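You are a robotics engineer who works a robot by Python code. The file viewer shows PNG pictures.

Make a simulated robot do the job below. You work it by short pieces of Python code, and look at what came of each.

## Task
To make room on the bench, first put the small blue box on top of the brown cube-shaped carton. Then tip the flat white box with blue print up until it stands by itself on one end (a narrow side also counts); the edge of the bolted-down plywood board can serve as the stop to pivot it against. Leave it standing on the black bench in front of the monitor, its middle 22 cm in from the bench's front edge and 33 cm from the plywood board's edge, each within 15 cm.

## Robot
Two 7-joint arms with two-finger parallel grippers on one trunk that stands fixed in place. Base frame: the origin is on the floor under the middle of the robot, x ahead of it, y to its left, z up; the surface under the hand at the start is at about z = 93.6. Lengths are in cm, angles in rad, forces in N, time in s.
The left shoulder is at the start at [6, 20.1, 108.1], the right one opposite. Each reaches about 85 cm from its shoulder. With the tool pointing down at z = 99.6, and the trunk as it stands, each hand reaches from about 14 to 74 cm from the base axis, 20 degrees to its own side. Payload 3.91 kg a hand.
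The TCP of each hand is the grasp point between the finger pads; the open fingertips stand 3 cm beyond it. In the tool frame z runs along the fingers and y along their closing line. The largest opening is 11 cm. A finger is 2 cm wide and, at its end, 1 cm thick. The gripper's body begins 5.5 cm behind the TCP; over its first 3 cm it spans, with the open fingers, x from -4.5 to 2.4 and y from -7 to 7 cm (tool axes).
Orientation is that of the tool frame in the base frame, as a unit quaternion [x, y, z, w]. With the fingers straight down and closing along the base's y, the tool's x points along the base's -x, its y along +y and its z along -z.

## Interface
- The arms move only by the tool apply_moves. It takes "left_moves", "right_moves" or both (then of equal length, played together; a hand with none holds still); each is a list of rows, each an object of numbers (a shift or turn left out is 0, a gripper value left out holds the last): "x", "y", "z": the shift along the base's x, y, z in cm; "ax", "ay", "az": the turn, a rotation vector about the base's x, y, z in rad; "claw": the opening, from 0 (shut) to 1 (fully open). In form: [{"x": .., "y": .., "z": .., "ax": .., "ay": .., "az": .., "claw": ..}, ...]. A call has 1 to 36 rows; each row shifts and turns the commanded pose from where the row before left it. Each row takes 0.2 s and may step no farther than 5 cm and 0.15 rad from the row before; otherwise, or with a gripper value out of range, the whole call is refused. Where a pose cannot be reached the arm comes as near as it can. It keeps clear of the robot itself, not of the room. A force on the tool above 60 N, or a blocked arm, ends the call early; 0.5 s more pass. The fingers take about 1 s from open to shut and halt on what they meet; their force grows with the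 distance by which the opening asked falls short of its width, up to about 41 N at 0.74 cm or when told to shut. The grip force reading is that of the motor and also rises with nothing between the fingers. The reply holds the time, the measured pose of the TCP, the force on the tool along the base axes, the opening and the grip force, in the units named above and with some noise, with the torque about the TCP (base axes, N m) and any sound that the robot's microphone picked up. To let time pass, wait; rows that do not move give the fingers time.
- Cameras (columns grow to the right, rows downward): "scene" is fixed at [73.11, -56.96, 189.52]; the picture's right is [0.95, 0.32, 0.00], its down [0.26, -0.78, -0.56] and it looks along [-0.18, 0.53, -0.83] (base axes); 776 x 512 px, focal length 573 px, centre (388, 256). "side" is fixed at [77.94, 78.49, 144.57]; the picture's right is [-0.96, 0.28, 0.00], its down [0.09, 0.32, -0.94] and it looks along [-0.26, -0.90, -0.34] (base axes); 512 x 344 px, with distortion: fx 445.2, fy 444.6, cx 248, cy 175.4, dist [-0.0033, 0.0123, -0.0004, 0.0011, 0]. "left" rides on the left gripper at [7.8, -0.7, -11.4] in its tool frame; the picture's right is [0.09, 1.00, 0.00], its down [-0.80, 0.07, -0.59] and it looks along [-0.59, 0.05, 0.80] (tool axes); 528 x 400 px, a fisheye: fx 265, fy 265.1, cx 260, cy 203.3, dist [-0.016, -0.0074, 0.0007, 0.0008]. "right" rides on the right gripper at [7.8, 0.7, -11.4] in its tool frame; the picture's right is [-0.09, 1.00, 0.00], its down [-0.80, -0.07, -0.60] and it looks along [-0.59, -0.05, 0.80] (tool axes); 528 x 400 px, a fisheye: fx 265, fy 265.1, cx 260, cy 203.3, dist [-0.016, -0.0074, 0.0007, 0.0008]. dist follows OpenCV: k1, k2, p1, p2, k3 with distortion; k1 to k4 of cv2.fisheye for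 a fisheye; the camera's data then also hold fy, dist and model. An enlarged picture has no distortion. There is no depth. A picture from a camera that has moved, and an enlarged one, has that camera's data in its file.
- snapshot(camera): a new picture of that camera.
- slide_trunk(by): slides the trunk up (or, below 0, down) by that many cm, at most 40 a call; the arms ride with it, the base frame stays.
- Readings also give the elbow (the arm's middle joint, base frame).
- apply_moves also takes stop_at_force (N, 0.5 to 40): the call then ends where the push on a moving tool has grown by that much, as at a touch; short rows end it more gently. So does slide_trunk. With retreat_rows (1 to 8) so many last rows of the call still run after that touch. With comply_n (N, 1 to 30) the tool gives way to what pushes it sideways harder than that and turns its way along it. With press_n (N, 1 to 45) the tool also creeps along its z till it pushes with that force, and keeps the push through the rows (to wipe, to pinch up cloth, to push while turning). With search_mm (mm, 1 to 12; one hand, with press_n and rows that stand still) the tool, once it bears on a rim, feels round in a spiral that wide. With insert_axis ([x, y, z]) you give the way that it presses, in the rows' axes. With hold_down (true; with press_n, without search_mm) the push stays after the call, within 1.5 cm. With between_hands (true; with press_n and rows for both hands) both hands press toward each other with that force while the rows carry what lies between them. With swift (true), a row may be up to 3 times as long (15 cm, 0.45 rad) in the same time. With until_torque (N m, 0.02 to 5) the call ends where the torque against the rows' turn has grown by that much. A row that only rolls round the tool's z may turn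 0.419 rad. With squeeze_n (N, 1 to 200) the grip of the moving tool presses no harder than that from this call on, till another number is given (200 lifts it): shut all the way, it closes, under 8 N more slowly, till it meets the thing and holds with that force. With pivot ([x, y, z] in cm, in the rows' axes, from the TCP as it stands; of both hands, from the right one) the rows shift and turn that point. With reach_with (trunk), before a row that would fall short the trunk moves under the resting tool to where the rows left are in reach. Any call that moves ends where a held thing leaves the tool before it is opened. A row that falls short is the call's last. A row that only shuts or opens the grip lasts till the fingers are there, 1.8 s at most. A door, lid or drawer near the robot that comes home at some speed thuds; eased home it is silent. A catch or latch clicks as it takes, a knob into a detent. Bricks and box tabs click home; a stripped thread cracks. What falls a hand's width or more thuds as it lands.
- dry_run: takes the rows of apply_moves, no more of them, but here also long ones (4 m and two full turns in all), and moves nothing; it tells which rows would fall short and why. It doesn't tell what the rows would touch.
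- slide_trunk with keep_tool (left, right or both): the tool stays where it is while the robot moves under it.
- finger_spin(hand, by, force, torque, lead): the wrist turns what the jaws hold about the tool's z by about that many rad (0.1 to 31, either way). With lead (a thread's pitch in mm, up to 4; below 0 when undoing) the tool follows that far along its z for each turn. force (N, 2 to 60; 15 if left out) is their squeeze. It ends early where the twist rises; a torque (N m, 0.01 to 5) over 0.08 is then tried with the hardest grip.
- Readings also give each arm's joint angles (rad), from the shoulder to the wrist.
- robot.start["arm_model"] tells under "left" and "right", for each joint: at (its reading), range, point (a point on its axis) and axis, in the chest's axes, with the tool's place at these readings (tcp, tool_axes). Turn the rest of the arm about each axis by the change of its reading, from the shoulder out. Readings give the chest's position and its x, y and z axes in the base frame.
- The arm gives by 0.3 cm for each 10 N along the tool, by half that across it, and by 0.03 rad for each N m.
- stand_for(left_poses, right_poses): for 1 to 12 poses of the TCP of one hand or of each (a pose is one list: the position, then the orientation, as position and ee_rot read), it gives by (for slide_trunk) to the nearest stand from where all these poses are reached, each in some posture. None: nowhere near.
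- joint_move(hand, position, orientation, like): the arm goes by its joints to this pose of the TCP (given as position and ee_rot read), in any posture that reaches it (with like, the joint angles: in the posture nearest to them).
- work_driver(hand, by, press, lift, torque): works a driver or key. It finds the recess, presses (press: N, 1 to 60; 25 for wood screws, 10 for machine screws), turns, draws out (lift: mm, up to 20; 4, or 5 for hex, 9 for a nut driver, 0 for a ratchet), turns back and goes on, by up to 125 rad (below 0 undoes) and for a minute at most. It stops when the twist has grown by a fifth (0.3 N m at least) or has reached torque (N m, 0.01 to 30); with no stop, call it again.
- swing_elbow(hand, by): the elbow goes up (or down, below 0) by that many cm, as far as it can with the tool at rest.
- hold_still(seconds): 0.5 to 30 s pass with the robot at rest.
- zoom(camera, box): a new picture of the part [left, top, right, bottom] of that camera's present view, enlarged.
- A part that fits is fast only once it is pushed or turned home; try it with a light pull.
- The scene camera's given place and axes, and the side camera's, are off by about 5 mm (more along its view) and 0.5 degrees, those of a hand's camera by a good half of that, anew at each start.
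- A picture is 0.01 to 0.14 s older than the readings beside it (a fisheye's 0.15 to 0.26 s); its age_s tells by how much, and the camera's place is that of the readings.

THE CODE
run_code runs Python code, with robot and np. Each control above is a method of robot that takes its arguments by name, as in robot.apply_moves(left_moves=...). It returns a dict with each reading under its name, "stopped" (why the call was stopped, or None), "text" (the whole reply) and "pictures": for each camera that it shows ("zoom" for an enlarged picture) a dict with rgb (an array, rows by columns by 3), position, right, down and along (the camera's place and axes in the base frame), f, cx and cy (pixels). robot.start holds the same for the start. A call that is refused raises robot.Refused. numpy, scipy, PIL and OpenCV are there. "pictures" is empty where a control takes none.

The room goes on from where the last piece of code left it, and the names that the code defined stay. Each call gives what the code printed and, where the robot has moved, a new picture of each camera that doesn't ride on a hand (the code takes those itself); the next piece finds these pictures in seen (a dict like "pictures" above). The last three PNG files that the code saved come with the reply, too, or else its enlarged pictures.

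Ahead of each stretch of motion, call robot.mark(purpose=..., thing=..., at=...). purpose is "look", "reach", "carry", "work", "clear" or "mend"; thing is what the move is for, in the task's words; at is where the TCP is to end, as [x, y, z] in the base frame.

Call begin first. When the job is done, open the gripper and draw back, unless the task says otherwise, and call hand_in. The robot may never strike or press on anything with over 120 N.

Request:
begin()

```text
The code runs in /workdir/runs/start0.
time: 0.0
left_position: [39.81, 38.68, 115.82]
left_ee_rot: [0.0, 1.0, 0.0, -0.001]
left_wrist_force: [-0.4, 1.0, -0.1]
left_wrist_torque: [0.05, 0.0, -0.02]
left_gripper_width: 10.99
left_gripper_force: 0.1
left_joint angles: [0.131, 0.101, -0.105, 1.492, -0.332, 1.47, -0.213]
left_elbow: [9.25, 31.82, 139.42]
right_position: [34.67, -31.79, 118.87]
right_ee_rot: [0.0, 1.0, 0.0, -0.001]
right_wrist_force: [0.2, 0.6, 0.2]
right_wrist_torque: [0.0, -0.01, 0.01]
right_gripper_width: 10.98
right_gripper_force: 0.0
right_joint angles: [0.394, -0.082, 0.354, 1.653, -0.321, 1.552, -0.037]
right_elbow: [3.58, -30.77, 140.43]
trunk travel left (down, up): [-52.5, 6.5]
chest position: [0.12, 0.09, 107.98]
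chest axes: [[1.0, 0.0004, -0.0011], [-0.0004, 1.0, -0.0001], [0.0011, 0.0001, 1.0]]
at 0 s; pictures: scene, side
```

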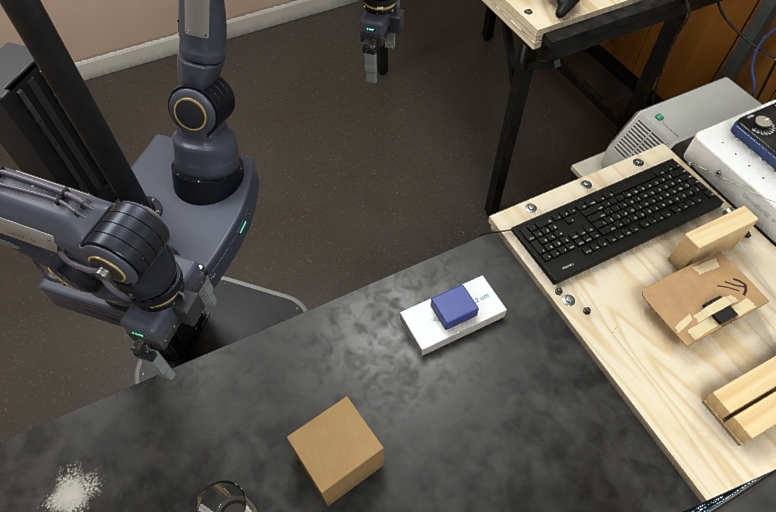

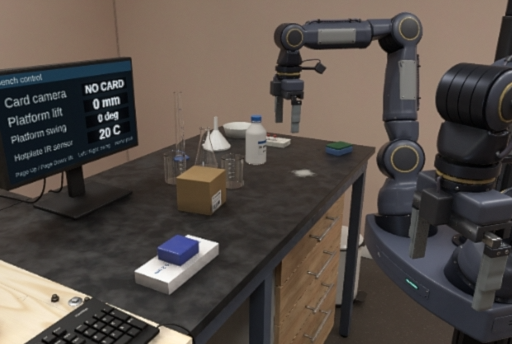

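```python
import numpy as np, cv2
from PIL import Image
print(robot.start.keys())
for k,v in robot.start['pictures'].items():
    print(k,{a:b for a,b in v.items() if a!='rgb'})
print(robot.start['arm_model'])
z1=robot.zoom(camera='scene',box=[380,230,580,370])
z2=robot.zoom(camera='side',box=[100,200,260,320])
z3=robot.zoom(camera='scene',box=[250,380,430,512])
for z in (z1,z2,z3):
    print({a:b for a,b in z['pictures']['zoom'].items() if a!='rgb'}, z['pictures']['zoom']['rgb'].shape)
```

```text
dict_keys(['stopped', 'text', 'time', 'left_position', 'left_ee_rot', 'left_wrist_force', 'left_wrist_torque', 'left_gripper_width', 'left_gripper_force', 'left_joint angles', 'left_elbow', 'right_position', 'right_ee_rot', 'right_wrist_force', 'right_wrist_torque', 'right_gripper_width', 'right_gripper_force', 'right_joint angles', 'right_elbow', 'trunk travel left (down, up)', 'chest position', 'chest axes', 'pictures', 'arm_model'])
scene {'position': array([ 73.11, -56.96, 189.52]), 'right': array([0.9485, 0.3168, 0.    ]), 'down': array([ 0.2619, -0.7842, -0.5625]), 'along': array([-0.1782,  0.5336, -0.8268]), 'f': 573.0, 'cx': 388.0, 'cy': 256.0, 'age_s': 0.102}
right {'position': array([ 27.07, -31.13, 130.34]), 'right': array([0.0884, 0.9961, 0.0022]), 'down': array([ 0.8018, -0.0725,  0.5932]), 'along': array([ 0.591 , -0.0507, -0.8051]), 'f': 265.0, 'cx': 260.0, 'cy': 203.3, 'fy': 265.1, 'dist': array([-0.016 , -0.0074,  0.0007,  0.0008]), 'model': 'fisheye', 'age_s': 0.169}
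left {'position': array([ 32.09,  38.05, 127.15]), 'right': array([-8.97e-02,  9.96e-01, -4.00e-04]), 'down': array([0.8008, 0.0723, 0.5946]), 'along': array([ 0.5923,  0.0531, -0.804 ]), 'f': 265.0, 'cx': 260.0, 'cy': 203.3, 'fy': 265.1, 'dist': array([-0.016 , -0.0074,  0.0007,  0.0008]), 'model': 'fisheye', 'age_s': 0.224}
side {'position': array([ 77.94,  78.49, 144.57]), 'right': array([-0.9596,  0.2812,  0.    ]), 'down': array([ 0.0945,  0.3225, -0.9418]), 'along': array([-0.2648, -0.9038, -0.336 ]), 'f': 445.2, 'cx': 248.0, 'cy': 175.4, 'fy': 444.6, 'dist': array([-0.0033,  0.0123, -0.0004,  0.0011,  0.    ]), 'model': 'radial', 'age_s': 0.107}
{'left': {'at': [0.13073, 0.10123, -0.10385, 1.49226, -0.33126, 1.47009, -0.21293], 'range': [[-2.25147, 2.25147], [-1.46608, 2.05949], [-2.56563, 2.56563], [0.03491, 2.6529], [-2.86234, 2.86234], [-2.00713, 2.00713], [-3.00197, 3.00197]], 'point': [[5.9, 14.61, -15.09], [5.88, 20.13, 0.03], [6.89, 23.71, 9.46], [9.24, 32.07, 31.47], [18.95, 34.17, 30.48], [39.58, 38.63, 28.37], [39.59, 38.63, 21.37]], 'axis': [[-0.001, 0.3428, 0.9394], [-0.1299, 0.9314, -0.34], [-0.0992, -0.3534, -0.9302], [-0.2315, 0.9174, -0.3238], [-0.9726, -0.2103, 0.0993], [-0.2114, 0.9774, -0.0001], [-0.0011, -0.0001, 1.0]], 'slides': [False, False, False, False, False, False, False], 'tcp': [39.6, 38.64, 7.87], 'tool_axes': [[-1.0, -0.0001, -0.0011], [-0.0001, 1.0, 0.0001], [0.0011, 0.0001, -1.0]]}, 'right': {'at': [0.39497, -0.08221, 0.35448, 1.653, -0.32062, 1.55142, -0.03665], 'range': [[-2.25147, 2.25147], [-1.46608, 2.05949], [-2.56563, 2.56563], [0.03491, 2.6529], [-2.86234, 2.86234], [-2.00713, 2.00713], [-3.00197, 3.00197]], 'point': [[5.9, -14.63, -15.09], [5.88, -20.15, 0.03], [5.1, -23.32, 9.63], [3.29, -30.71, 32.03], [13.26, -31.08, 31.85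], [34.46, -31.88, 31.47], [34.47, -31.87, 24.47]], 'axis': [[0.001, 0.343, -0.9393], [0.3844, 0.867, 0.317], [-0.0768, -0.3122, 0.9469], [0.0412, 0.9479, 0.3159], [0.9992, -0.0374, -0.0181], [0.0374, 0.9993, 0.0007], [0.0013, 0.0007, -1.0]], 'slides': [False, False, False, False, False, False, False], 'tcp': [34.49, -31.86, 10.97], 'tool_axes': [[-1.0, 0.0007, -0.0013], [0.0007, 1.0, 0.0007], [0.0013, 0.0007, -1.0]]}}
{'position': array([ 73.11, -56.96, 189.52]), 'right': array([0.9485, 0.3168, 0.    ]), 'down': array([ 0.2619, -0.7842, -0.5625]), 'along': array([-0.1782,  0.5336, -0.8268]), 'f': 2095.6, 'cx': 51.5, 'cy': 95.1, 'age_s': 0.102} (512, 776, 3)
{'position': array([ 77.94,  78.49, 144.57]), 'right': array([-0.9596,  0.2812,  0.    ]), 'down': array([ 0.0945,  0.3225, -0.9418]), 'along': array([-0.2648, -0.9038, -0.336 ]), 'f': 1278.2, 'cx': 451.6, 'cy': -70.7, 'age_s': 0.107} (346, 512, 3)
{'position': array([ 73.11, -56.96, 189.52]), 'right': array([0.9485, 0.3168, 0.    ]), 'down': array([ 0.2619, -0.7842, -0.5625]), 'along': array([-0.1782,  0.5336, -0.8268]), 'f': 2222.6, 'cx': 574.2, 'cy': -481.0, 'age_s': 0.102} (512, 776, 3)
at 0 s; pictures: 002_zoom.png, 003_zoom.png, 004_zoom.png
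```

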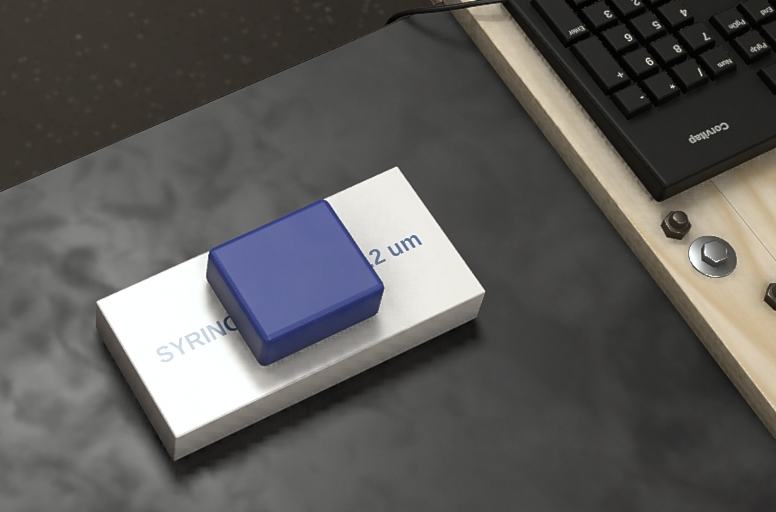

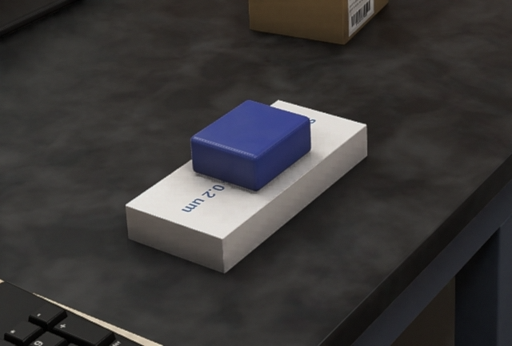

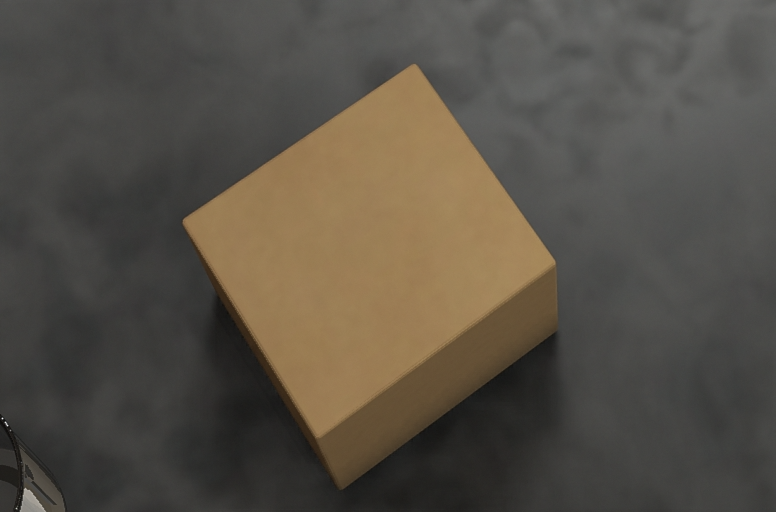

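```python
def ray(c,u,v):
    fy=c.get('fy',c['f'])
    if c.get('model')=='fisheye':
        K=np.array([[c['f'],0,c['cx']],[0,fy,c['cy']],[0,0,1.]])
        p=cv2.fisheye.undistortPoints(np.array([[[u,v]]],float),K,np.array(c['dist'],float))[0,0]
    elif c.get('model')=='radial':
        K=np.array([[c['f'],0,c['cx']],[0,fy,c['cy']],[0,0,1.]])
        p=cv2.undistortPoints(np.array([[[u,v]]],float),K,np.array(c['dist'],float))[0,0]
    else: p=[(u-c['cx'])/c['f'],(v-c['cy'])/fy]
    d=p[0]*np.array(c['right'])+p[1]*np.array(c['down'])+np.array(c['along'])
    return np.array(c['position'],float),d/np.linalg.norm(d)
def onz(c,u,v,z):
    o,d=ray(c,u,v); return o+d*(z-o[2])/d[2]
def tri(*obs):
    A=np.zeros((3,3));b=np.zeros(3)
    rs=[ray(*o) for o in obs]
    for o,d in rs:
        M=np.eye(3)-np.outer(d,d);A+=M;b+=M@o
    p=np.linalg.solve(A,b)
    return p,[round(float(np.linalg.norm(np.cross(p-o,d))),2) for o,d in rs]
def proj(c,P):
    P=np.atleast_2d(np.array(P,float))-np.array(c['position'])
    X=np.stack([P@np.array(c['right']),P@np.array(c['down']),P@np.array(c['along'])],1)
    fy=c.get('fy',c['f'])
    K=np.array([[c['f'],0,c['cx']],[0,fy,c['cy']],[0,0,1.]])
    if c.get('model')=='fisheye':
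        return cv2.fisheye.projectPoints(X[:,None,:],np.zeros(3),np.zeros(3),K,np.array(c['dist'],float))[0][:,0]
    if c.get('model')=='radial':
        return cv2.projectPoints(X,np.zeros(3),np.zeros(3),K,np.array(c['dist'],float))[0][:,0]
    return np.stack([c['cx']+c['f']*X[:,0]/X[:,2],c['cy']+fy*X[:,1]/X[:,2]],1)
np.set_printoptions(precision=2,suppress=True)
Z1=z1['pictures']['zoom'];Z2=z2['pictures']['zoom'];Z3=z3['pictures']['zoom']
# white top corners
W={'front,-y':((97,300),(367,125)),'front,+y':((398,167),(223,238)),'back,+y':((485,291),(126,206)),'back,-y':((175,435),(278,100))}
for k,(a,b) in W.items(): print(k,tri((Z1,*a),(Z2,*b)))
print('bottom back +y',tri((Z1,479,318),(Z2,128,239)))
B={'front,-y':((208,252),(311,119)),'front,+y':((326,199),(258,158)),'back,+y':((384,286),(190,138)),'back,-y':((263,343),(249,99))}
for k,(a,b) in B.items(): print('blue',k,tri((Z1,*a),(Z2,*b)))
S=robot.start['pictures']
print('bench edge',onz(S['scene'],0,443,93.6),onz(S['scene'],250,333,93.6),onz(S['scene'],480,236,93.6))
print('ply edge',onz(S['scene'],490,220,93.6),onz(S['scene'],600,368,93.6),onz(S['scene'],702,502,93.6))
z4=robot.zoom(camera='side',box=[150,140,270,230])
Image.fromarray(z4['pictures']['zoom']['rgb']).save('a.png')
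Image.fromarray(S['left']['rgb']).save('b.png')
Image.fromarray(S['right']['rgb']).save('c.png')
```

```text
front,-y (array([59.31, -8.24, 96.87]), [0.07, 0.07])
front,+y (array([71.87,  4.27, 96.84]), [0.11, 0.11])
back,+y (array([77.77, -1.55, 96.85]), [0.18, 0.18])
back,-y (array([ 65.22, -14.14,  97.  ]), [0.16, 0.16])
bottom back +y (array([77.89, -1.6 , 94.18]), [0.14, 0.14])
blue front,-y (array([64.12, -5.38, 99.59]), [0.09, 0.09])
blue front,+y (array([68.81, -0.59, 99.67]), [0.01, 0.01])
blue back,+y (array([72.91, -4.6 , 99.79]), [0.19, 0.19])
blue back,-y (array([68.07, -9.48, 99.79]), [0.14, 0.14])
bench edge [  3.33 -50.96  93.6 ] [ 33.63 -19.55  93.6 ] [68.94 15.75 93.6 ]
ply edge [69.98 20.51 93.6 ] [96.04 -6.01 93.6 ] [113.87 -23.69  93.6 ]
at 0 s; pictures: a.png, b.png, c.png
```

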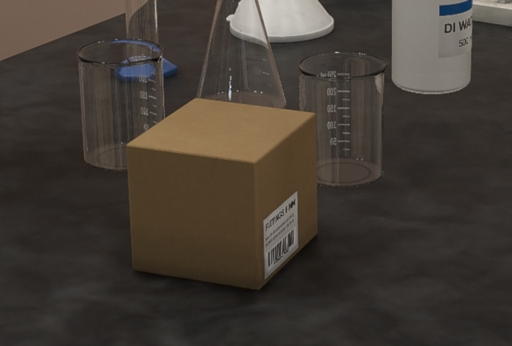

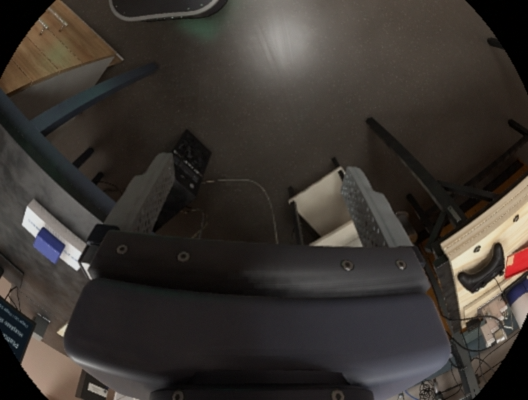

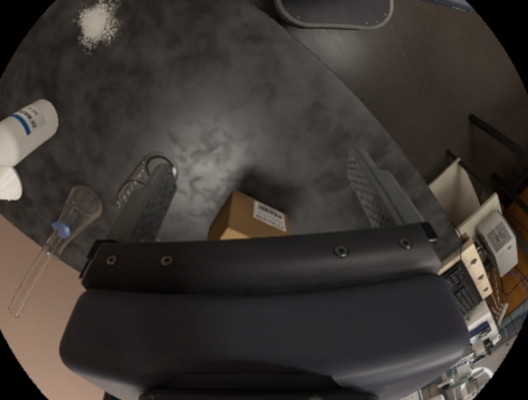

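```python
Z4=z4['pictures']['zoom']
U=np.array([1,1,0])/2**.5;N=np.array([1,-1,0])/2**.5;ZZ=np.array([0,0,1.])
un=lambda p:np.array([p@U,p@N,p[2]])
xyz=lambda u,n,z:u*U+n*N+z*ZZ
C={'a':((415,64),(254,162)),'b':((556,263),(127,145)),'c':((317,437),(198,98)),'d':((182,221),(316,112))}
cs=[]
for k,(a,b) in C.items():
    p,e=tri((Z3,*a),(Z4,*b));cs.append(p);print('carton',k,p,un(p),e)
print('centre',np.mean(cs,0),un(np.mean(cs,0)))
p,e=tri((Z3,557,331),(Z4,133,269));print('carton bottom',p,un(p),e)
for nm,px in {'mon base1':(75,218),'mon base2':(133,192),'mon base3':(35,205),'beakerL':(178,182),'beakerR':(232,185),'bottle':(256,162),'flask':(205,168)}.items():
    p=onz(S['side'],*px,93.8);print(nm,p,un(p))
p=onz(S['scene'],224,505,102);print('beaker rim',p,un(p))
for k,(a,b) in W.items(): print(k,un(tri((Z1,*a),(Z2,*b))[0]))
for k,(a,b) in B.items(): print('blue',k,un(tri((Z1,*a),(Z2,*b))[0]))
za=robot.zoom(camera='scene',box=[395,265,520,360])
zb=robot.zoom(camera='side',box=[130,225,225,300])
zc=robot.zoom(camera='right',box=[180,150,320,260])
```

```text
carton a [ 56.99 -28.69 103.9 ] [ 20.01  60.58 103.9 ] [0.03, 0.03]
carton b [ 64.85 -34.33 103.96] [ 21.58  70.13 103.96] [0.03, 0.03]
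carton c [ 58.48 -42.98 104.04] [ 10.96  71.74 104.04] [0.12, 0.12]
carton d [ 50.65 -37.36 104.01] [  9.4   62.24 104.01] [0.08, 0.08]
centre [ 57.74 -35.84 103.98] [ 15.49  66.17 103.98]
carton bottom [ 64.89 -34.44  94.47] [21.53 70.24 94.47] [0.05, 0.05]
mon base1 [ 91.96 -38.47  93.8 ] [37.83 92.23 93.8 ]
mon base2 [ 76.14 -53.42  93.8 ] [16.07 91.61 93.8 ]
mon base3 [103.58 -50.97  93.8 ] [ 37.2  109.28  93.8 ]
beakerL [ 61.63 -58.34  93.8 ] [ 2.33 84.83 93.8 ]
beakerR [ 45.42 -50.73  93.8 ] [-3.76 67.99 93.8 ]
bottle [ 30.92 -71.45  93.8 ] [-28.66  72.38  93.8 ]
flask [ 50.42 -69.92  93.8 ] [-13.79  85.09  93.8 ]
beaker rim [ 45.67 -48.61 102.  ] [ -2.08  66.67 102.  ]
front,-y [36.11 47.77 96.87]
front,+y [53.84 47.8  96.84]
back,+y [53.9  56.08 96.85]
back,-y [36.12 56.12 97.  ]
blue front,-y [41.54 49.14 99.59]
blue front,+y [48.24 49.07 99.67]
blue back,+y [48.3  54.81 99.79]
blue back,-y [41.43 54.84 99.79]
at 0 s; pictures: 006_zoom.png, 007_zoom.png, 008_zoom.png
```

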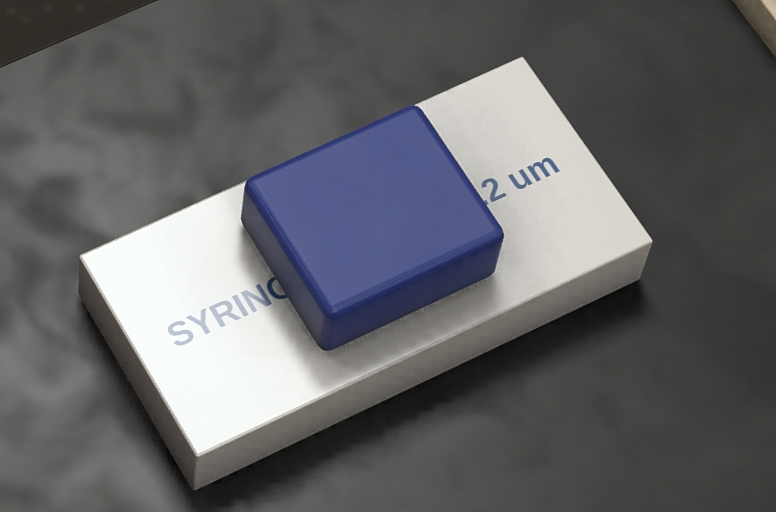

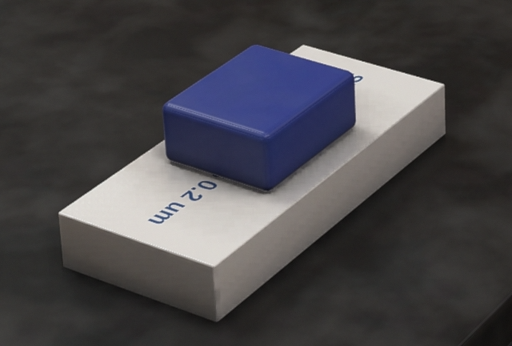

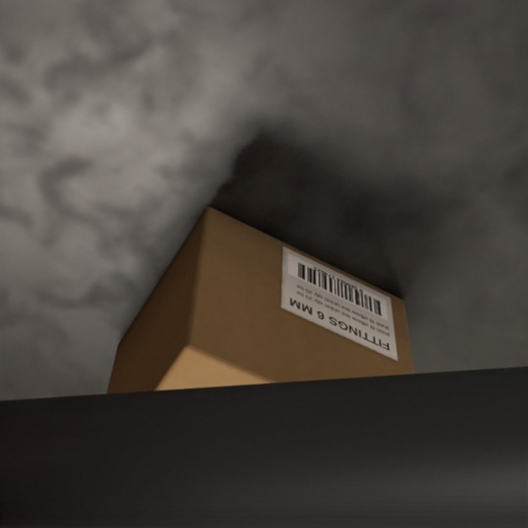

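```python
ZA=za['pictures']['zoom'];ZB=zb['pictures']['zoom'];ZC=zc['pictures']['zoom']
zd=robot.zoom(camera='left',box=[10,185,110,285]);ZD=zd['pictures']['zoom']
ze=robot.zoom(camera='scene',box=[110,255,240,390]);ZE=ze['pictures']['zoom']
zf=robot.zoom(camera='side',box=[250,70,330,140]);ZF=zf['pictures']['zoom']
```

```text
at 0 s; pictures: 009_zoom.png, 010_zoom.png, 011_zoom.png
```

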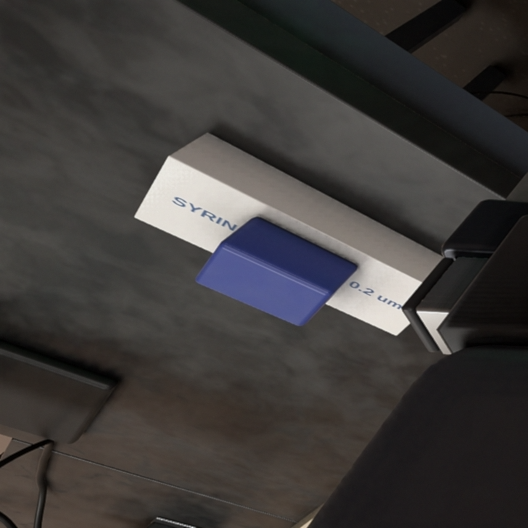

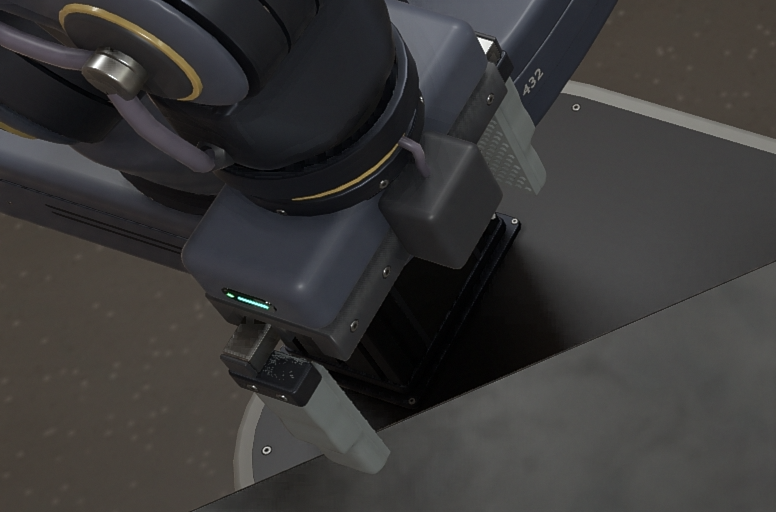

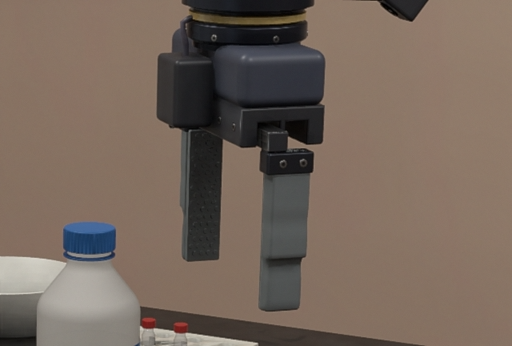

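```python
zg=robot.zoom(camera='scene',box=[335,10,425,100]);ZG=zg['pictures']['zoom']
zh=robot.zoom(camera='side',box=[395,205,512,320]);ZH=zh['pictures']['zoom']
R0=np.array(robot.start['right_position']);L0=np.array(robot.start['left_position'])
def draw(c,pts,name,sc=1):
    im=c['rgb'].copy()
    if sc!=1: im=cv2.resize(im,None,fx=sc,fy=sc,interpolation=cv2.INTER_CUBIC)
    for p in proj(c,pts):
        cv2.circle(im,(int(round((p[0]+.5)*sc-.5)),int(round((p[1]+.5)*sc-.5))),2,(255,0,0),-1)
    if name: Image.fromarray(im).save(name)
    return im
tips=lambda P:[P+np.array([a,b,-3]) for a in (-1,1) for b in (-6.5,-5.5,5.5,6.5)]
Image.fromarray(np.hstack([draw(ZE,tips(R0),None),draw(ZG,tips(L0),None)])).save('a.png')
Image.fromarray(np.hstack([draw(ZF,tips(R0),None,1.5),draw(ZH,tips(L0),None,1.5)])).save('b.png')
print(proj(ZE,tips(R0)),proj(ZG,tips(L0)),proj(ZF,tips(R0)),proj(ZH,tips(L0)),sep='\n')
```

```text
[[317.02 463.02]
 [331.78 438.16]
 [481.8  185.5 ]
 [494.41 164.27]
 [366.16 479.81]
 [380.65 454.73]
 [527.88 199.84]
 [540.25 178.42]]
[[313.96 404.44]
 [323.28 387.22]
 [420.5  207.63]
 [428.88 192.15]
 [366.57 416.02]
 [375.68 398.7 ]
 [470.68 218.05]
 [478.87 202.48]]
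[[215.69 263.85]
 [221.78 267.63]
 [295.09 313.09]
 [302.38 317.62]
 [183.05 266.06]
 [188.94 269.87]
 [259.76 315.74]
 [266.8  320.3 ]]
[[240.14 150.3 ]
 [253.8  160.75]
 [435.35 299.55]
 [455.36 314.84]
 [203.45 156.39]
 [216.68 167.01]
 [392.94 308.44]
 [412.4  324.06]]
at 0 s; pictures: a.png, b.png
```

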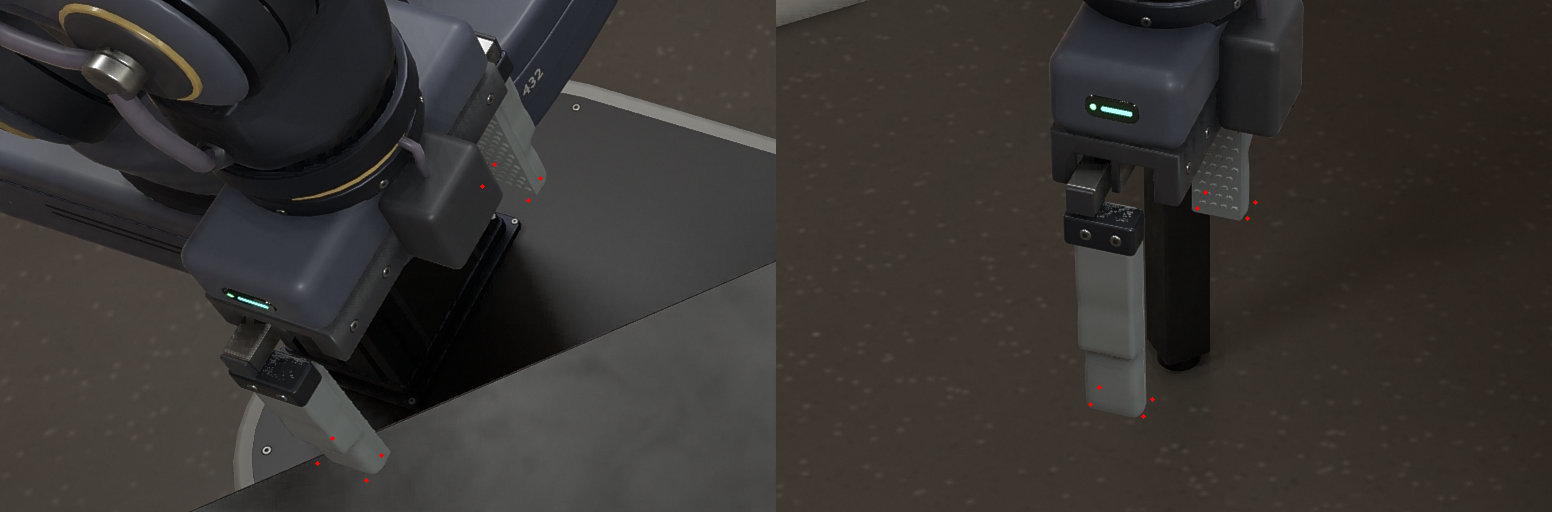

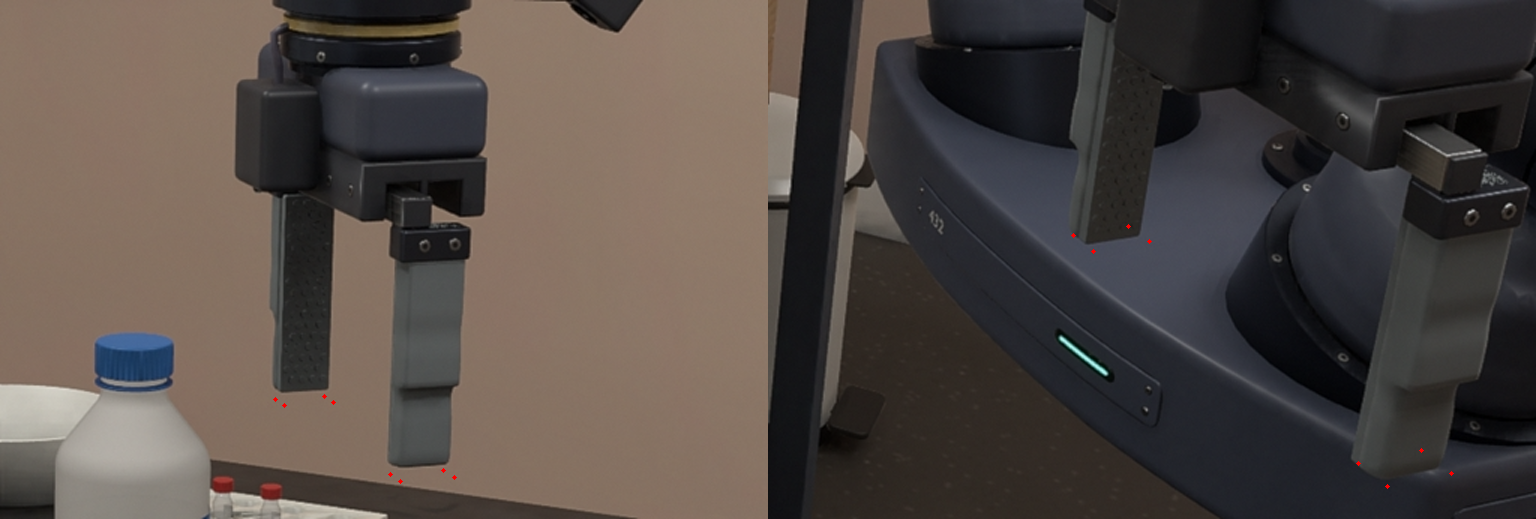

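```python
from scipy.optimize import least_squares
from scipy.spatial.transform import Rotation as Rot
def corr(c,p,base):
    c=dict(c);R=Rot.from_rotvec(p[3:6]).as_matrix()
    c['position']=np.array(c['position'])+p[:3]
    for k in ('right','down','along'): c[k]=R@np.array(c[k])
    return c
def boxpt(b,su,sn,top):
    cu,cn,yaw,L,Wd,z0,H=b
    a=np.cos(yaw)*U+np.sin(yaw)*N; w=-np.sin(yaw)*U+np.cos(yaw)*N
    return xyz(cu,cn,z0+H*top)+a*su*L/2+w*sn*Wd/2
camid={'scene':0,'side':1,'left':2,'right':3}
obsW=[('scene',ZA,(-1,-1,1),(79.5,256)),('scene',ZA,(1,-1,1),(522.5,57)),('scene',ZA,(1,1,1),(652.5,240.5)),('scene',ZA,(-1,1,1),(197.5,456)),('scene',ZA,(-1,1,0),(195,490)),('scene',ZA,(1,1,0),(644,279)),('scene',ZA,(-1,-1,0),(79,291)),
 ('side',ZB,(-1,-1,1),(445,84)),('side',ZB,(1,-1,1),(215,266)),('side',ZB,(1,1,1),(58,213)),('side',ZB,(-1,1,1),(303,45)),('side',ZB,(1,-1,0),(217,322)),('side',ZB,(1,1,0),(63,267)),('side',ZB,(-1,-1,0),(445,134)),
 ('left',ZD,(-1,-1,1),(168,156)),('left',ZD,(-1,1,1),(134,217)),('left',ZD,(-1,-1,0),(208,132)),('left',ZD,(1,1,1),(398,336))]
obsC=[('scene',Z3,(1,-1,1),(415,63)),('scene',Z3,(1,1,1),(557,263)),('scene',Z3,(-1,1,1),(317,437)),('scene',Z3,(-1,-1,1),(181,221)),('scene',Z3,(1,1,0),(558,331)),('scene',Z3,(-1,1,0),(341,490)),
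 ('side',Z4,(1,-1,1),(254,162)),('side',Z4,(1,1,1),(127,145)),('side',Z4,(-1,1,1),(198,98)),('side',Z4,(-1,-1,1),(316,112)),('side',Z4,(1,1,0),(133,270)),('side',Z4,(1,-1,0),(260,290)),('side',Z4,(-1,-1,0),(317,236)),
 ('right',ZC,(-1,-1,0),(209,206)),('right',ZC,(1,-1,0),(404,299)),('right',ZC,(-1,-1,1),(189,345))]
obsF=[('side',ZF,R0+[0,-5.5,-3],(203,260.5)),('side',ZF,R0+[0,6.5,-3],(281,310)),('side',ZH,L0+[0,-5.5,-3],(230,160)),('side',ZH,L0+[0,6.5,-3],(430,315)),
 ('scene',ZE,R0+[1,-6,-3],(385,465)),('scene',ZE,R0+[1,6,-3],(542,186)),('scene',ZG,L0+[0,-6.5,-3],(337,412)),('scene',ZG,L0+[0,5.5,-3],(442,216))]
def res(x):
    cp=x[:24].reshape(4,6);zb_=x[24];w=np.r_[x[25:30],zb_,x[30]];c=np.r_[x[31:36],zb_,x[36]]
    r=[]
    for nm,cam,k,px in obsW: r+=list((proj(corr(cam,cp[camid[nm]],0),boxpt(w,*k))[0]-px)/2)
    for nm,cam,k,px in obsC: r+=list((proj(corr(cam,cp[camid[nm]],0),boxpt(c,*k))[0]-px)/2.5)
    for nm,cam,P,px in obsF: r+=list((proj(corr(cam,cp[camid[nm]],0),P)[0]-px)/3)
    for i,s in enumerate((1,1,.6,.6)): r+=list(cp[i,:3]/(.5*s))+list(cp[i,3:]/(.007*s))
    r.append((zb_-93.6)/.4)
    return np.array(r)
x0=np.r_[np.zeros(24),93.6,45,52,0,17.8,8.3,3,15.5,66,-.15,10.7,9.6,9.6]
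sol=least_squares(res,x0);x=sol.x;CP=x[:24].reshape(4,6)
print(np.round(CP[:,:3],2),np.degrees(CP[:,3:]));print('bench',x[24],'white',x[25:31],'carton',x[31:37],'rms',np.sqrt(np.mean(sol.fun**2)))
cov=np.linalg.inv(sol.jac.T@sol.jac);print('sd',np.sqrt(np.diag(cov))[24:])
fix=lambda c,nm:corr(c,CP[camid[nm]],0)
for k,(a,b) in B.items(): print('blue',k,un(tri((fix(Z1,'scene'),*a),(fix(Z2,'side'),*b))[0]))
sc=fix(S['scene'],'scene')
print('bench edge',[un(onz(sc,*p,x[24])) for p in ((0,443),(250,333),(480,236))])
print('bench edge z',[un(onz(fix(Z1,'scene'),*p,x[24])) for p in ((0,191),(385,24))])
print('ply edge',[un(onz(fix(Z1,'scene'),*p,x[24])) for p in ((776,437),(600,217),(440,15))])
```

```text
[[-0.06 -0.48  0.38]
 [-0.17 -0.02 -0.18]
 [-0.31 -0.25 -0.07]
 [-0.16 -0.02 -0.03]] [[-0.    0.07 -0.24]
 [ 0.21  0.15  0.05]
 [-0.02  0.09 -0.29]
 [ 0.01  0.09 -0.02]]
bench 93.66514944343474 white [44.94 51.87 -0.   17.89  8.44  2.7 ] carton [15.21 66.13 -0.16 10.8   9.82  9.67] rms 0.41101828273624075
sd [0.12 0.1  0.09 0.   0.06 0.05 0.06 0.09 0.1  0.01 0.07 0.08 0.09]
blue front,-y [41.5  48.99 99.1 ]
blue front,+y [48.23 48.94 99.2 ]
blue back,+y [48.27 54.71 99.27]
blue back,-y [41.37 54.73 99.26]
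bench edge [array([-34.11,  38.2 ,  93.67]), array([ 9.71, 37.61, 93.67]), array([59.81, 37.85, 93.67])]
bench edge z [array([35.16, 38.04, 93.67]), array([59.58, 37.9 , 93.67])]
ply edge [array([63.46, 68.5 , 93.67]), array([63.06, 53.96, 93.67]), array([62.72, 38.77, 93.67])]
at 0 s; pictures: none, as the robot has not moved
```

```python
from scipy.spatial.transform import Slerp
from scipy.interpolate import CubicSpline, PchipInterpolator
ZB0=93.65
Rdown=Rot.from_quat([0,1,0,0])
def ori(lean,yaw=0):
    # lean>0: the hand leans back toward -u (fingers point toward +u); yaw about z, extra to the bench's 45 deg
    return Rot.from_rotvec([0,0,np.radians(45+yaw)])*Rot.from_rotvec([0,-np.radians(lean),0])*Rdown
print('tool z',un(ori(20).apply([0,0,1])),'tool y',un(ori(20).apply([0,1,0])),'tool x',un(ori(20).apply([1,0,0])))
cmd=[np.array(robot.start['right_position'],float),Rot.from_quat(robot.start['right_ee_rot'])]
def rows_of(poses,start=None,claws=None):
    p,R=start or cmd; out=[]
    for i,(q,Q) in enumerate(poses):
        d=q-p; a=(Q*R.inv()).as_rotvec()
        r=dict(x=d[0],y=d[1],z=d[2],ax=a[0],ay=a[1],az=a[2]); r={k:float(v) for k,v in r.items()}
        if claws is not None and claws[i] is not None: r['claw']=float(claws[i])
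        out.append(r);p,R=q,Q
    return out
LW,WW,HW=17.89,8.44,2.7
A0=45.
gW=xyz(38.0,51.87,96.9)
edge0=xyz(44.94+LW/2,51.87,ZB0)
def tip_pose(th,edge,yaw):
    # box raised by th (deg) about its far bottom edge, which stands at edge, turned by yaw
    Rb=Rot.from_rotvec([0,0,np.radians(yaw)])*Rot.from_rotvec(-N*np.radians(th))
    return edge+Rb.apply(gW-edge0),Rb*ori(A0),Rb
print('check',un(tip_pose(90,edge0,0)[0]),un(tip_pose(90,edge0,0)[1].apply([0,0,1])))
gB=xyz(44.2,51.85,99.96)
pB=xyz(15.2-0.65,66.1,103.33+3.6)
yawF=40
mid=xyz(31,58.5,ZB0); ld=Rot.from_rotvec([0,0,np.radians(yawF)]).apply(U); edgeF=mid-ld*HW/2
plan=[(gB-9*ori(20).apply([0,0,1]),ori(20)),(gB,ori(20)),(gB+[0,0,10],ori(20)),(pB+[0,0,4],ori(20,9)),(pB,ori(20,9)),(pB+[0,0,6],ori(20,9)),(gW+[0,0,8]-3*U,ori(A0)),(gW,ori(A0))]
for th in (15,30,45,60,75,90):
    s=th/90
    plan.append(tip_pose(th,edge0+(edgeF-edge0)*s,yawF*s)[:2])
plan.append((plan[-1][0]+[0,0,7],plan[-1][1]))
sh=np.array([6,-20.1,108.1])
for p,R in plan:
    w=p-20.5*R.apply([0,0,1]);print(un(p),'wrist',un(w),round(np.linalg.norm(w-sh),1))
r=robot.dry_run(right_moves=rows_of(plan));print(r['text'])
zi=robot.zoom(camera='side',box=[265,40,345,110])
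```

```text
tool z [ 0.34 -0.   -0.94] tool y [-0. -1. -0.] tool x [-0.94  0.   -0.34]
check [ 57.13  51.87 109.53] [-0.71  0.   -0.71]
[ 41.12  51.85 108.42] wrist [ 34.11  51.85 127.68] 58.7
[44.2  51.85 99.96] wrist [ 37.19  51.85 119.22] 58.8
[ 44.2   51.85 109.96] wrist [ 37.19  51.85 129.22] 61.5
[ 14.55  66.1  110.93] wrist [  7.62  67.2  130.19] 56.3
[ 14.55  66.1  106.93] wrist [  7.62  67.2  126.19] 54.9
[ 14.55  66.1  112.93] wrist [  7.62  67.2  132.19] 57.1
[ 35.    51.87 104.9 ] wrist [ 20.5   51.87 119.4 ] 46.6
[38.   51.87 96.9 ] wrist [ 23.5   51.87 111.4 ] 47.4
[ 35.49  54.8  100.9 ] wrist [ 25.31  55.99 118.65] 52.6
[ 34.11  57.17 104.41] wrist [ 28.94  58.39 124.21] 58.0
[ 33.53  58.67 107.18] wrist [ 33.53  58.67 127.68] 62.4
[ 33.36  59.17 109.03] wrist [ 38.1   56.79 128.83] 64.9
[ 33.14  58.65 109.83] wrist [ 41.7   53.02 127.59] 65.2
[ 32.46  57.28 109.53] wrist [ 43.56  47.96 124.03] 63.2
[ 32.46  57.28 116.53] wrist [ 43.56  47.96 131.03] 65.3
right hand would fall short: row 15 (row 15: joint 6 at its end (1 is at the shoulder); short by 0.8 cm and 0.0 rad; the last pose is in reach with the trunk moved by 5.0 cm; with reach_with the robot looks for a place from which the rows are in reach)
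at 0 s; pictures: scene, side, 015_zoom.png
```

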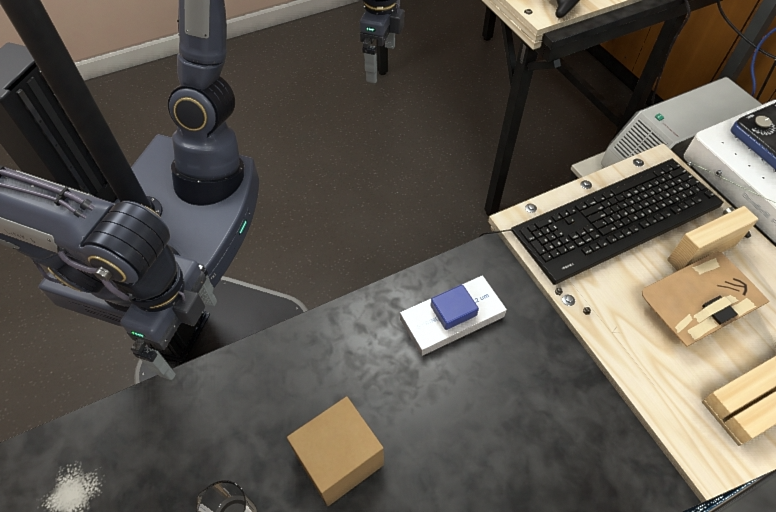

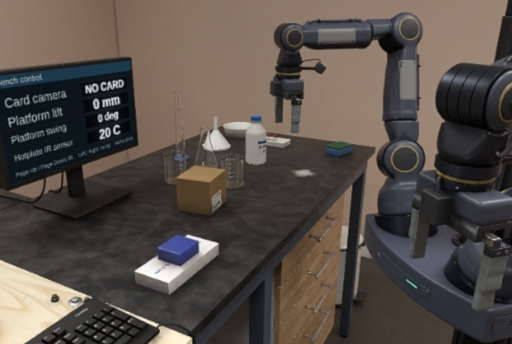

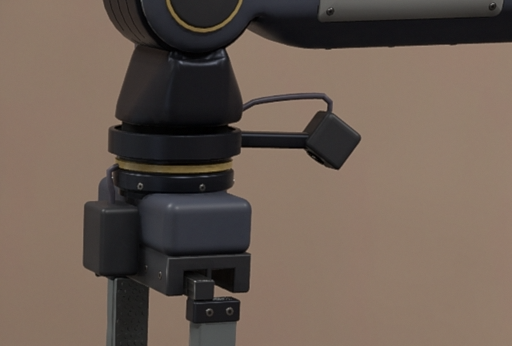

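```python
def bez(P,t):
    P=[np.array(p,float) for p in P]
    while len(P)>1: P=[a+(b-a)*t for a,b in zip(P[:-1],P[1:])]
    return P[0]
def ease(n): return (1-np.cos(np.pi*np.arange(1,n+1)/n))/2
def curve(ctrl,R1,n,start=None,rot_end=1.0):
    p0,R0_=start or cmd
    ts=np.linspace(0,1,400);pts=np.array([bez([p0]+list(ctrl),t) for t in ts])
    L=np.r_[0,np.cumsum(np.linalg.norm(np.diff(pts,axis=0),axis=1))]
    sl=Slerp([0,1],Rot.concatenate([R0_,R1]));out=[]
    for i,s in enumerate(ease(n)):
        t=np.interp(s*L[-1],L,ts)
        sr=(1-np.cos(np.pi*min(1,(i+1)/n/rot_end)))/2
        out.append((bez([p0]+list(ctrl),t),sl(sr)))
    return out
def show(r):
    print('t',r['time'],'stopped',r['stopped'],'pos',r['right_position'],'un',un(np.array(r['right_position'])),'F',r['right_wrist_force'],'T',r['right_wrist_torque'],'w',r['right_gripper_width'],'gf',r['right_gripper_force'])
    print('  joints',r['right_joint angles'],'elbow',r['right_elbow'],'chest',r.get('chest position'),'err',np.array(r['right_position'])-cmd[0],np.round((Rot.from_quat(r['right_ee_rot'])*cmd[1].inv()).as_rotvec()*1000))
def go(poses,claws=None,**kw):
    global last
    rows=rows_of(poses,claws=claws)
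    r=robot.apply_moves(right_moves=rows,**kw)
    if r['stopped']: cmd[:]=[np.array(r['right_position'],float),Rot.from_quat(r['right_ee_rot'])]
    else: cmd[:]=list(poses[-1])
    last=r;show(r);return r
RB=ori(20);zt=RB.apply([0,0,1])
pre=gB-7*zt
ps=curve([pre-11*zt,pre],RB,16,rot_end=.9)
rows=rows_of(ps);print(max(np.linalg.norm([r['x'],r['y'],r['z']]) for r in rows),max(np.linalg.norm([r['ax'],r['ay'],r['az']]) for r in rows))
d=robot.dry_run(right_moves=rows);print(d['text'])
robot.mark(purpose='reach',thing='small blue box',at=[float(v) for v in gB])
r=go(ps,claws=list(1-0.17*ease(16)))
print(r['text'])
robot_r=robot.snapshot(camera='right')['pictures']['right']
bl=[44.85,51.85,0,7.1,6.1,96.36,3.0];wb=[44.94,51.87,0,LW,WW,ZB0,HW]
corners=lambda b:[boxpt(b,a,c,t) for a in (-1,1) for c in (-1,1) for t in (0,1)]
draw(robot_r,corners(bl)+corners(wb),'a.png',2)
```

```text
4.242888455469203 0.09305061036430233
every row is in reach
t 4.8 stopped None pos [66.07, -7.08, 106.88] un [ 41.71  51.72 106.88] F [-0.2, -0.3, 0.1] T [0.0, -0.02, -0.01] w 9.08 gf 0.1
  joints [-0.023, 0.941, 0.531, 0.906, -0.635, 1.21, -0.33] elbow [33.43, -26.48, 127.34] chest [0.16, 0.08, 108.03] err [-0.15  0.02  0.34] [-2.  2.  0.]
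time: 4.8
left_position: [39.84, 38.72, 115.84]
left_ee_rot: [0.0, 1.0, 0.0, -0.001]
left_wrist_force: [0.0, -0.3, -0.2]
left_wrist_torque: [0.01, -0.04, 0.02]
left_gripper_width: 10.99
left_gripper_force: 0.2
left_joint angles: [0.131, 0.098, -0.105, 1.496, -0.332, 1.47, -0.213]
left_elbow: [9.19, 32.06, 139.78]
right_position: [66.07, -7.08, 106.88]
right_ee_rot: [-0.377, 0.91, 0.066, 0.159]
right_wrist_force: [-0.2, -0.3, 0.1]
right_wrist_torque: [0.0, -0.02, -0.01]
right_gripper_width: 9.08
right_gripper_force: 0.1
right_joint angles: [-0.023, 0.941, 0.531, 0.906, -0.635, 1.21, -0.33]
right_elbow: [33.43, -26.48, 127.34]
right joints allow a turn about the tool's z of: [3.665, -2.793]
trunk travel left (down, up): [-52.5, 6.5]
chest position: [0.16, 0.08, 108.03]
chest axes: [[1.0, 0.0, -0.0021], [0.0, 1.0, -0.0006], [0.0021, 0.0006, 1.0]]
at 5 s; pictures: scene, side, a.png
```

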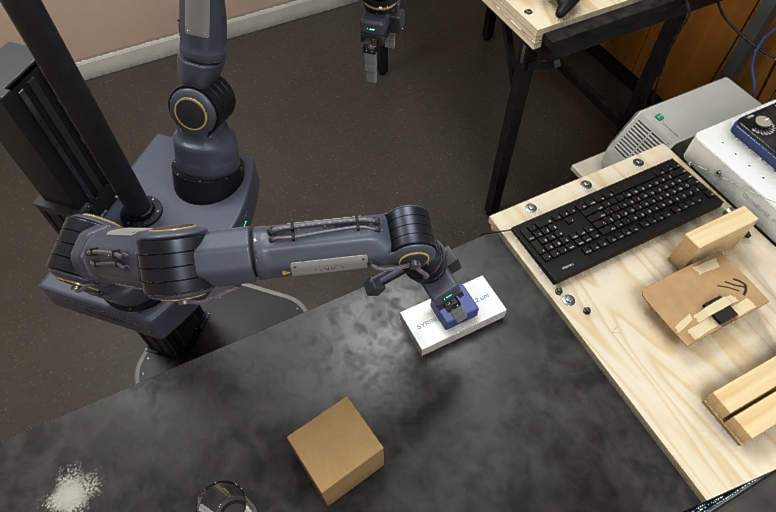

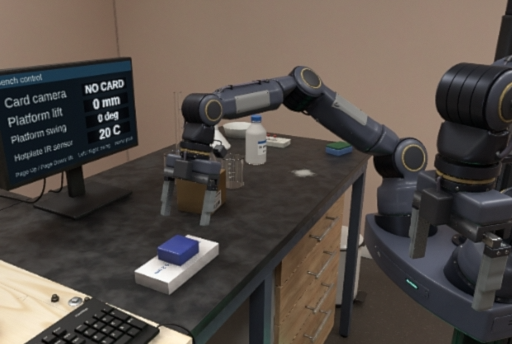

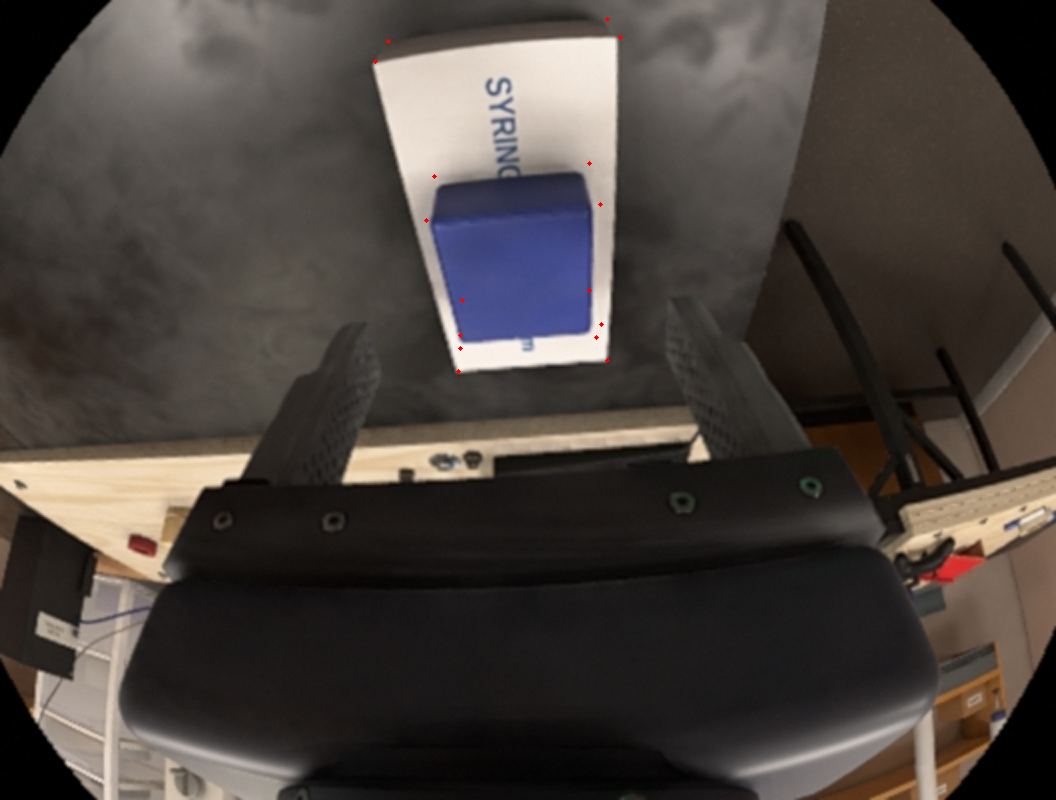

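```python
s=robot.snapshot(camera='right');print({k:v for k,v in s.items() if k in('time','right_position','right_ee_rot')})
robot.mark(purpose='reach',thing='small blue box',at=[float(v) for v in gB])
r=go(curve([gB],RB,6))
r=go([(gB,RB)],claws=[0],squeeze_n=14)
print(r['text'])
za=robot.zoom(camera='side',box=[120,190,240,300])
```

```text
{}
t 6.3 stopped None pos [67.89, -5.32, 100.27] un [ 44.24  51.77 100.27] F [-0.1, -0.4, 0.3] T [0.05, 0.03, -0.01] w 9.08 gf 0.1
  joints [-0.028, 1.063, 0.492, 0.888, -0.658, 1.1, -0.326] elbow [35.38, -24.84, 123.84] chest [0.17, 0.09, 108.03] err [-0.03  0.09  0.31] [-2.  2.  0.]
t 9.4 stopped None pos [67.99, -5.46, 100.25] un [ 44.22  51.94 100.25] F [-1.1, -0.9, 2.0] T [-0.05, 0.05, 0.03] w 5.95 gf 11.3
  joints [-0.026, 1.061, 0.492, 0.892, -0.653, 1.096, -0.326] elbow [35.35, -24.99, 123.91] chest [0.15, 0.09, 108.03] err [ 0.07 -0.05  0.29] [ 2.  4. -1.]
time: 9.4
left_position: [39.83, 38.73, 115.83]
left_ee_rot: [0.0, 1.0, 0.0, -0.001]
left_wrist_force: [-0.4, 0.6, 0.1]
left_mean force: [0.03, 0.01, -0.07]
left_wrist_torque: [-0.04, -0.03, -0.03]
left_gripper_width: 10.99
left_gripper_force: 0.0
left_joint angles: [0.131, 0.098, -0.105, 1.496, -0.332, 1.47, -0.213]
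left_elbow: [9.19, 32.06, 139.78]
right_position: [67.99, -5.46, 100.25]
right_ee_rot: [-0.376, 0.91, 0.068, 0.159]
right_wrist_force: [-1.1, -0.9, 2.0]
right_mean force: [0.06, 0.12, 0.5]
right_wrist_torque: [-0.05, 0.05, 0.03]
right_gripper_width: 5.95
right_gripper_force: 11.3
right_joint angles: [-0.026, 1.061, 0.492, 0.892, -0.653, 1.096, -0.326]
right_elbow: [35.35, -24.99, 123.91]
right joints allow a turn about the tool's z of: [3.665, -2.793]
trunk travel left (down, up): [-52.5, 6.5]
chest position: [0.15, 0.09, 108.03]
chest axes: [[1.0, 0.0001, -0.002], [-0.0001, 1.0, -0.0006], [0.002, 0.0006, 1.0]]
at 9 s; pictures: scene, side, 024_zoom.png
```

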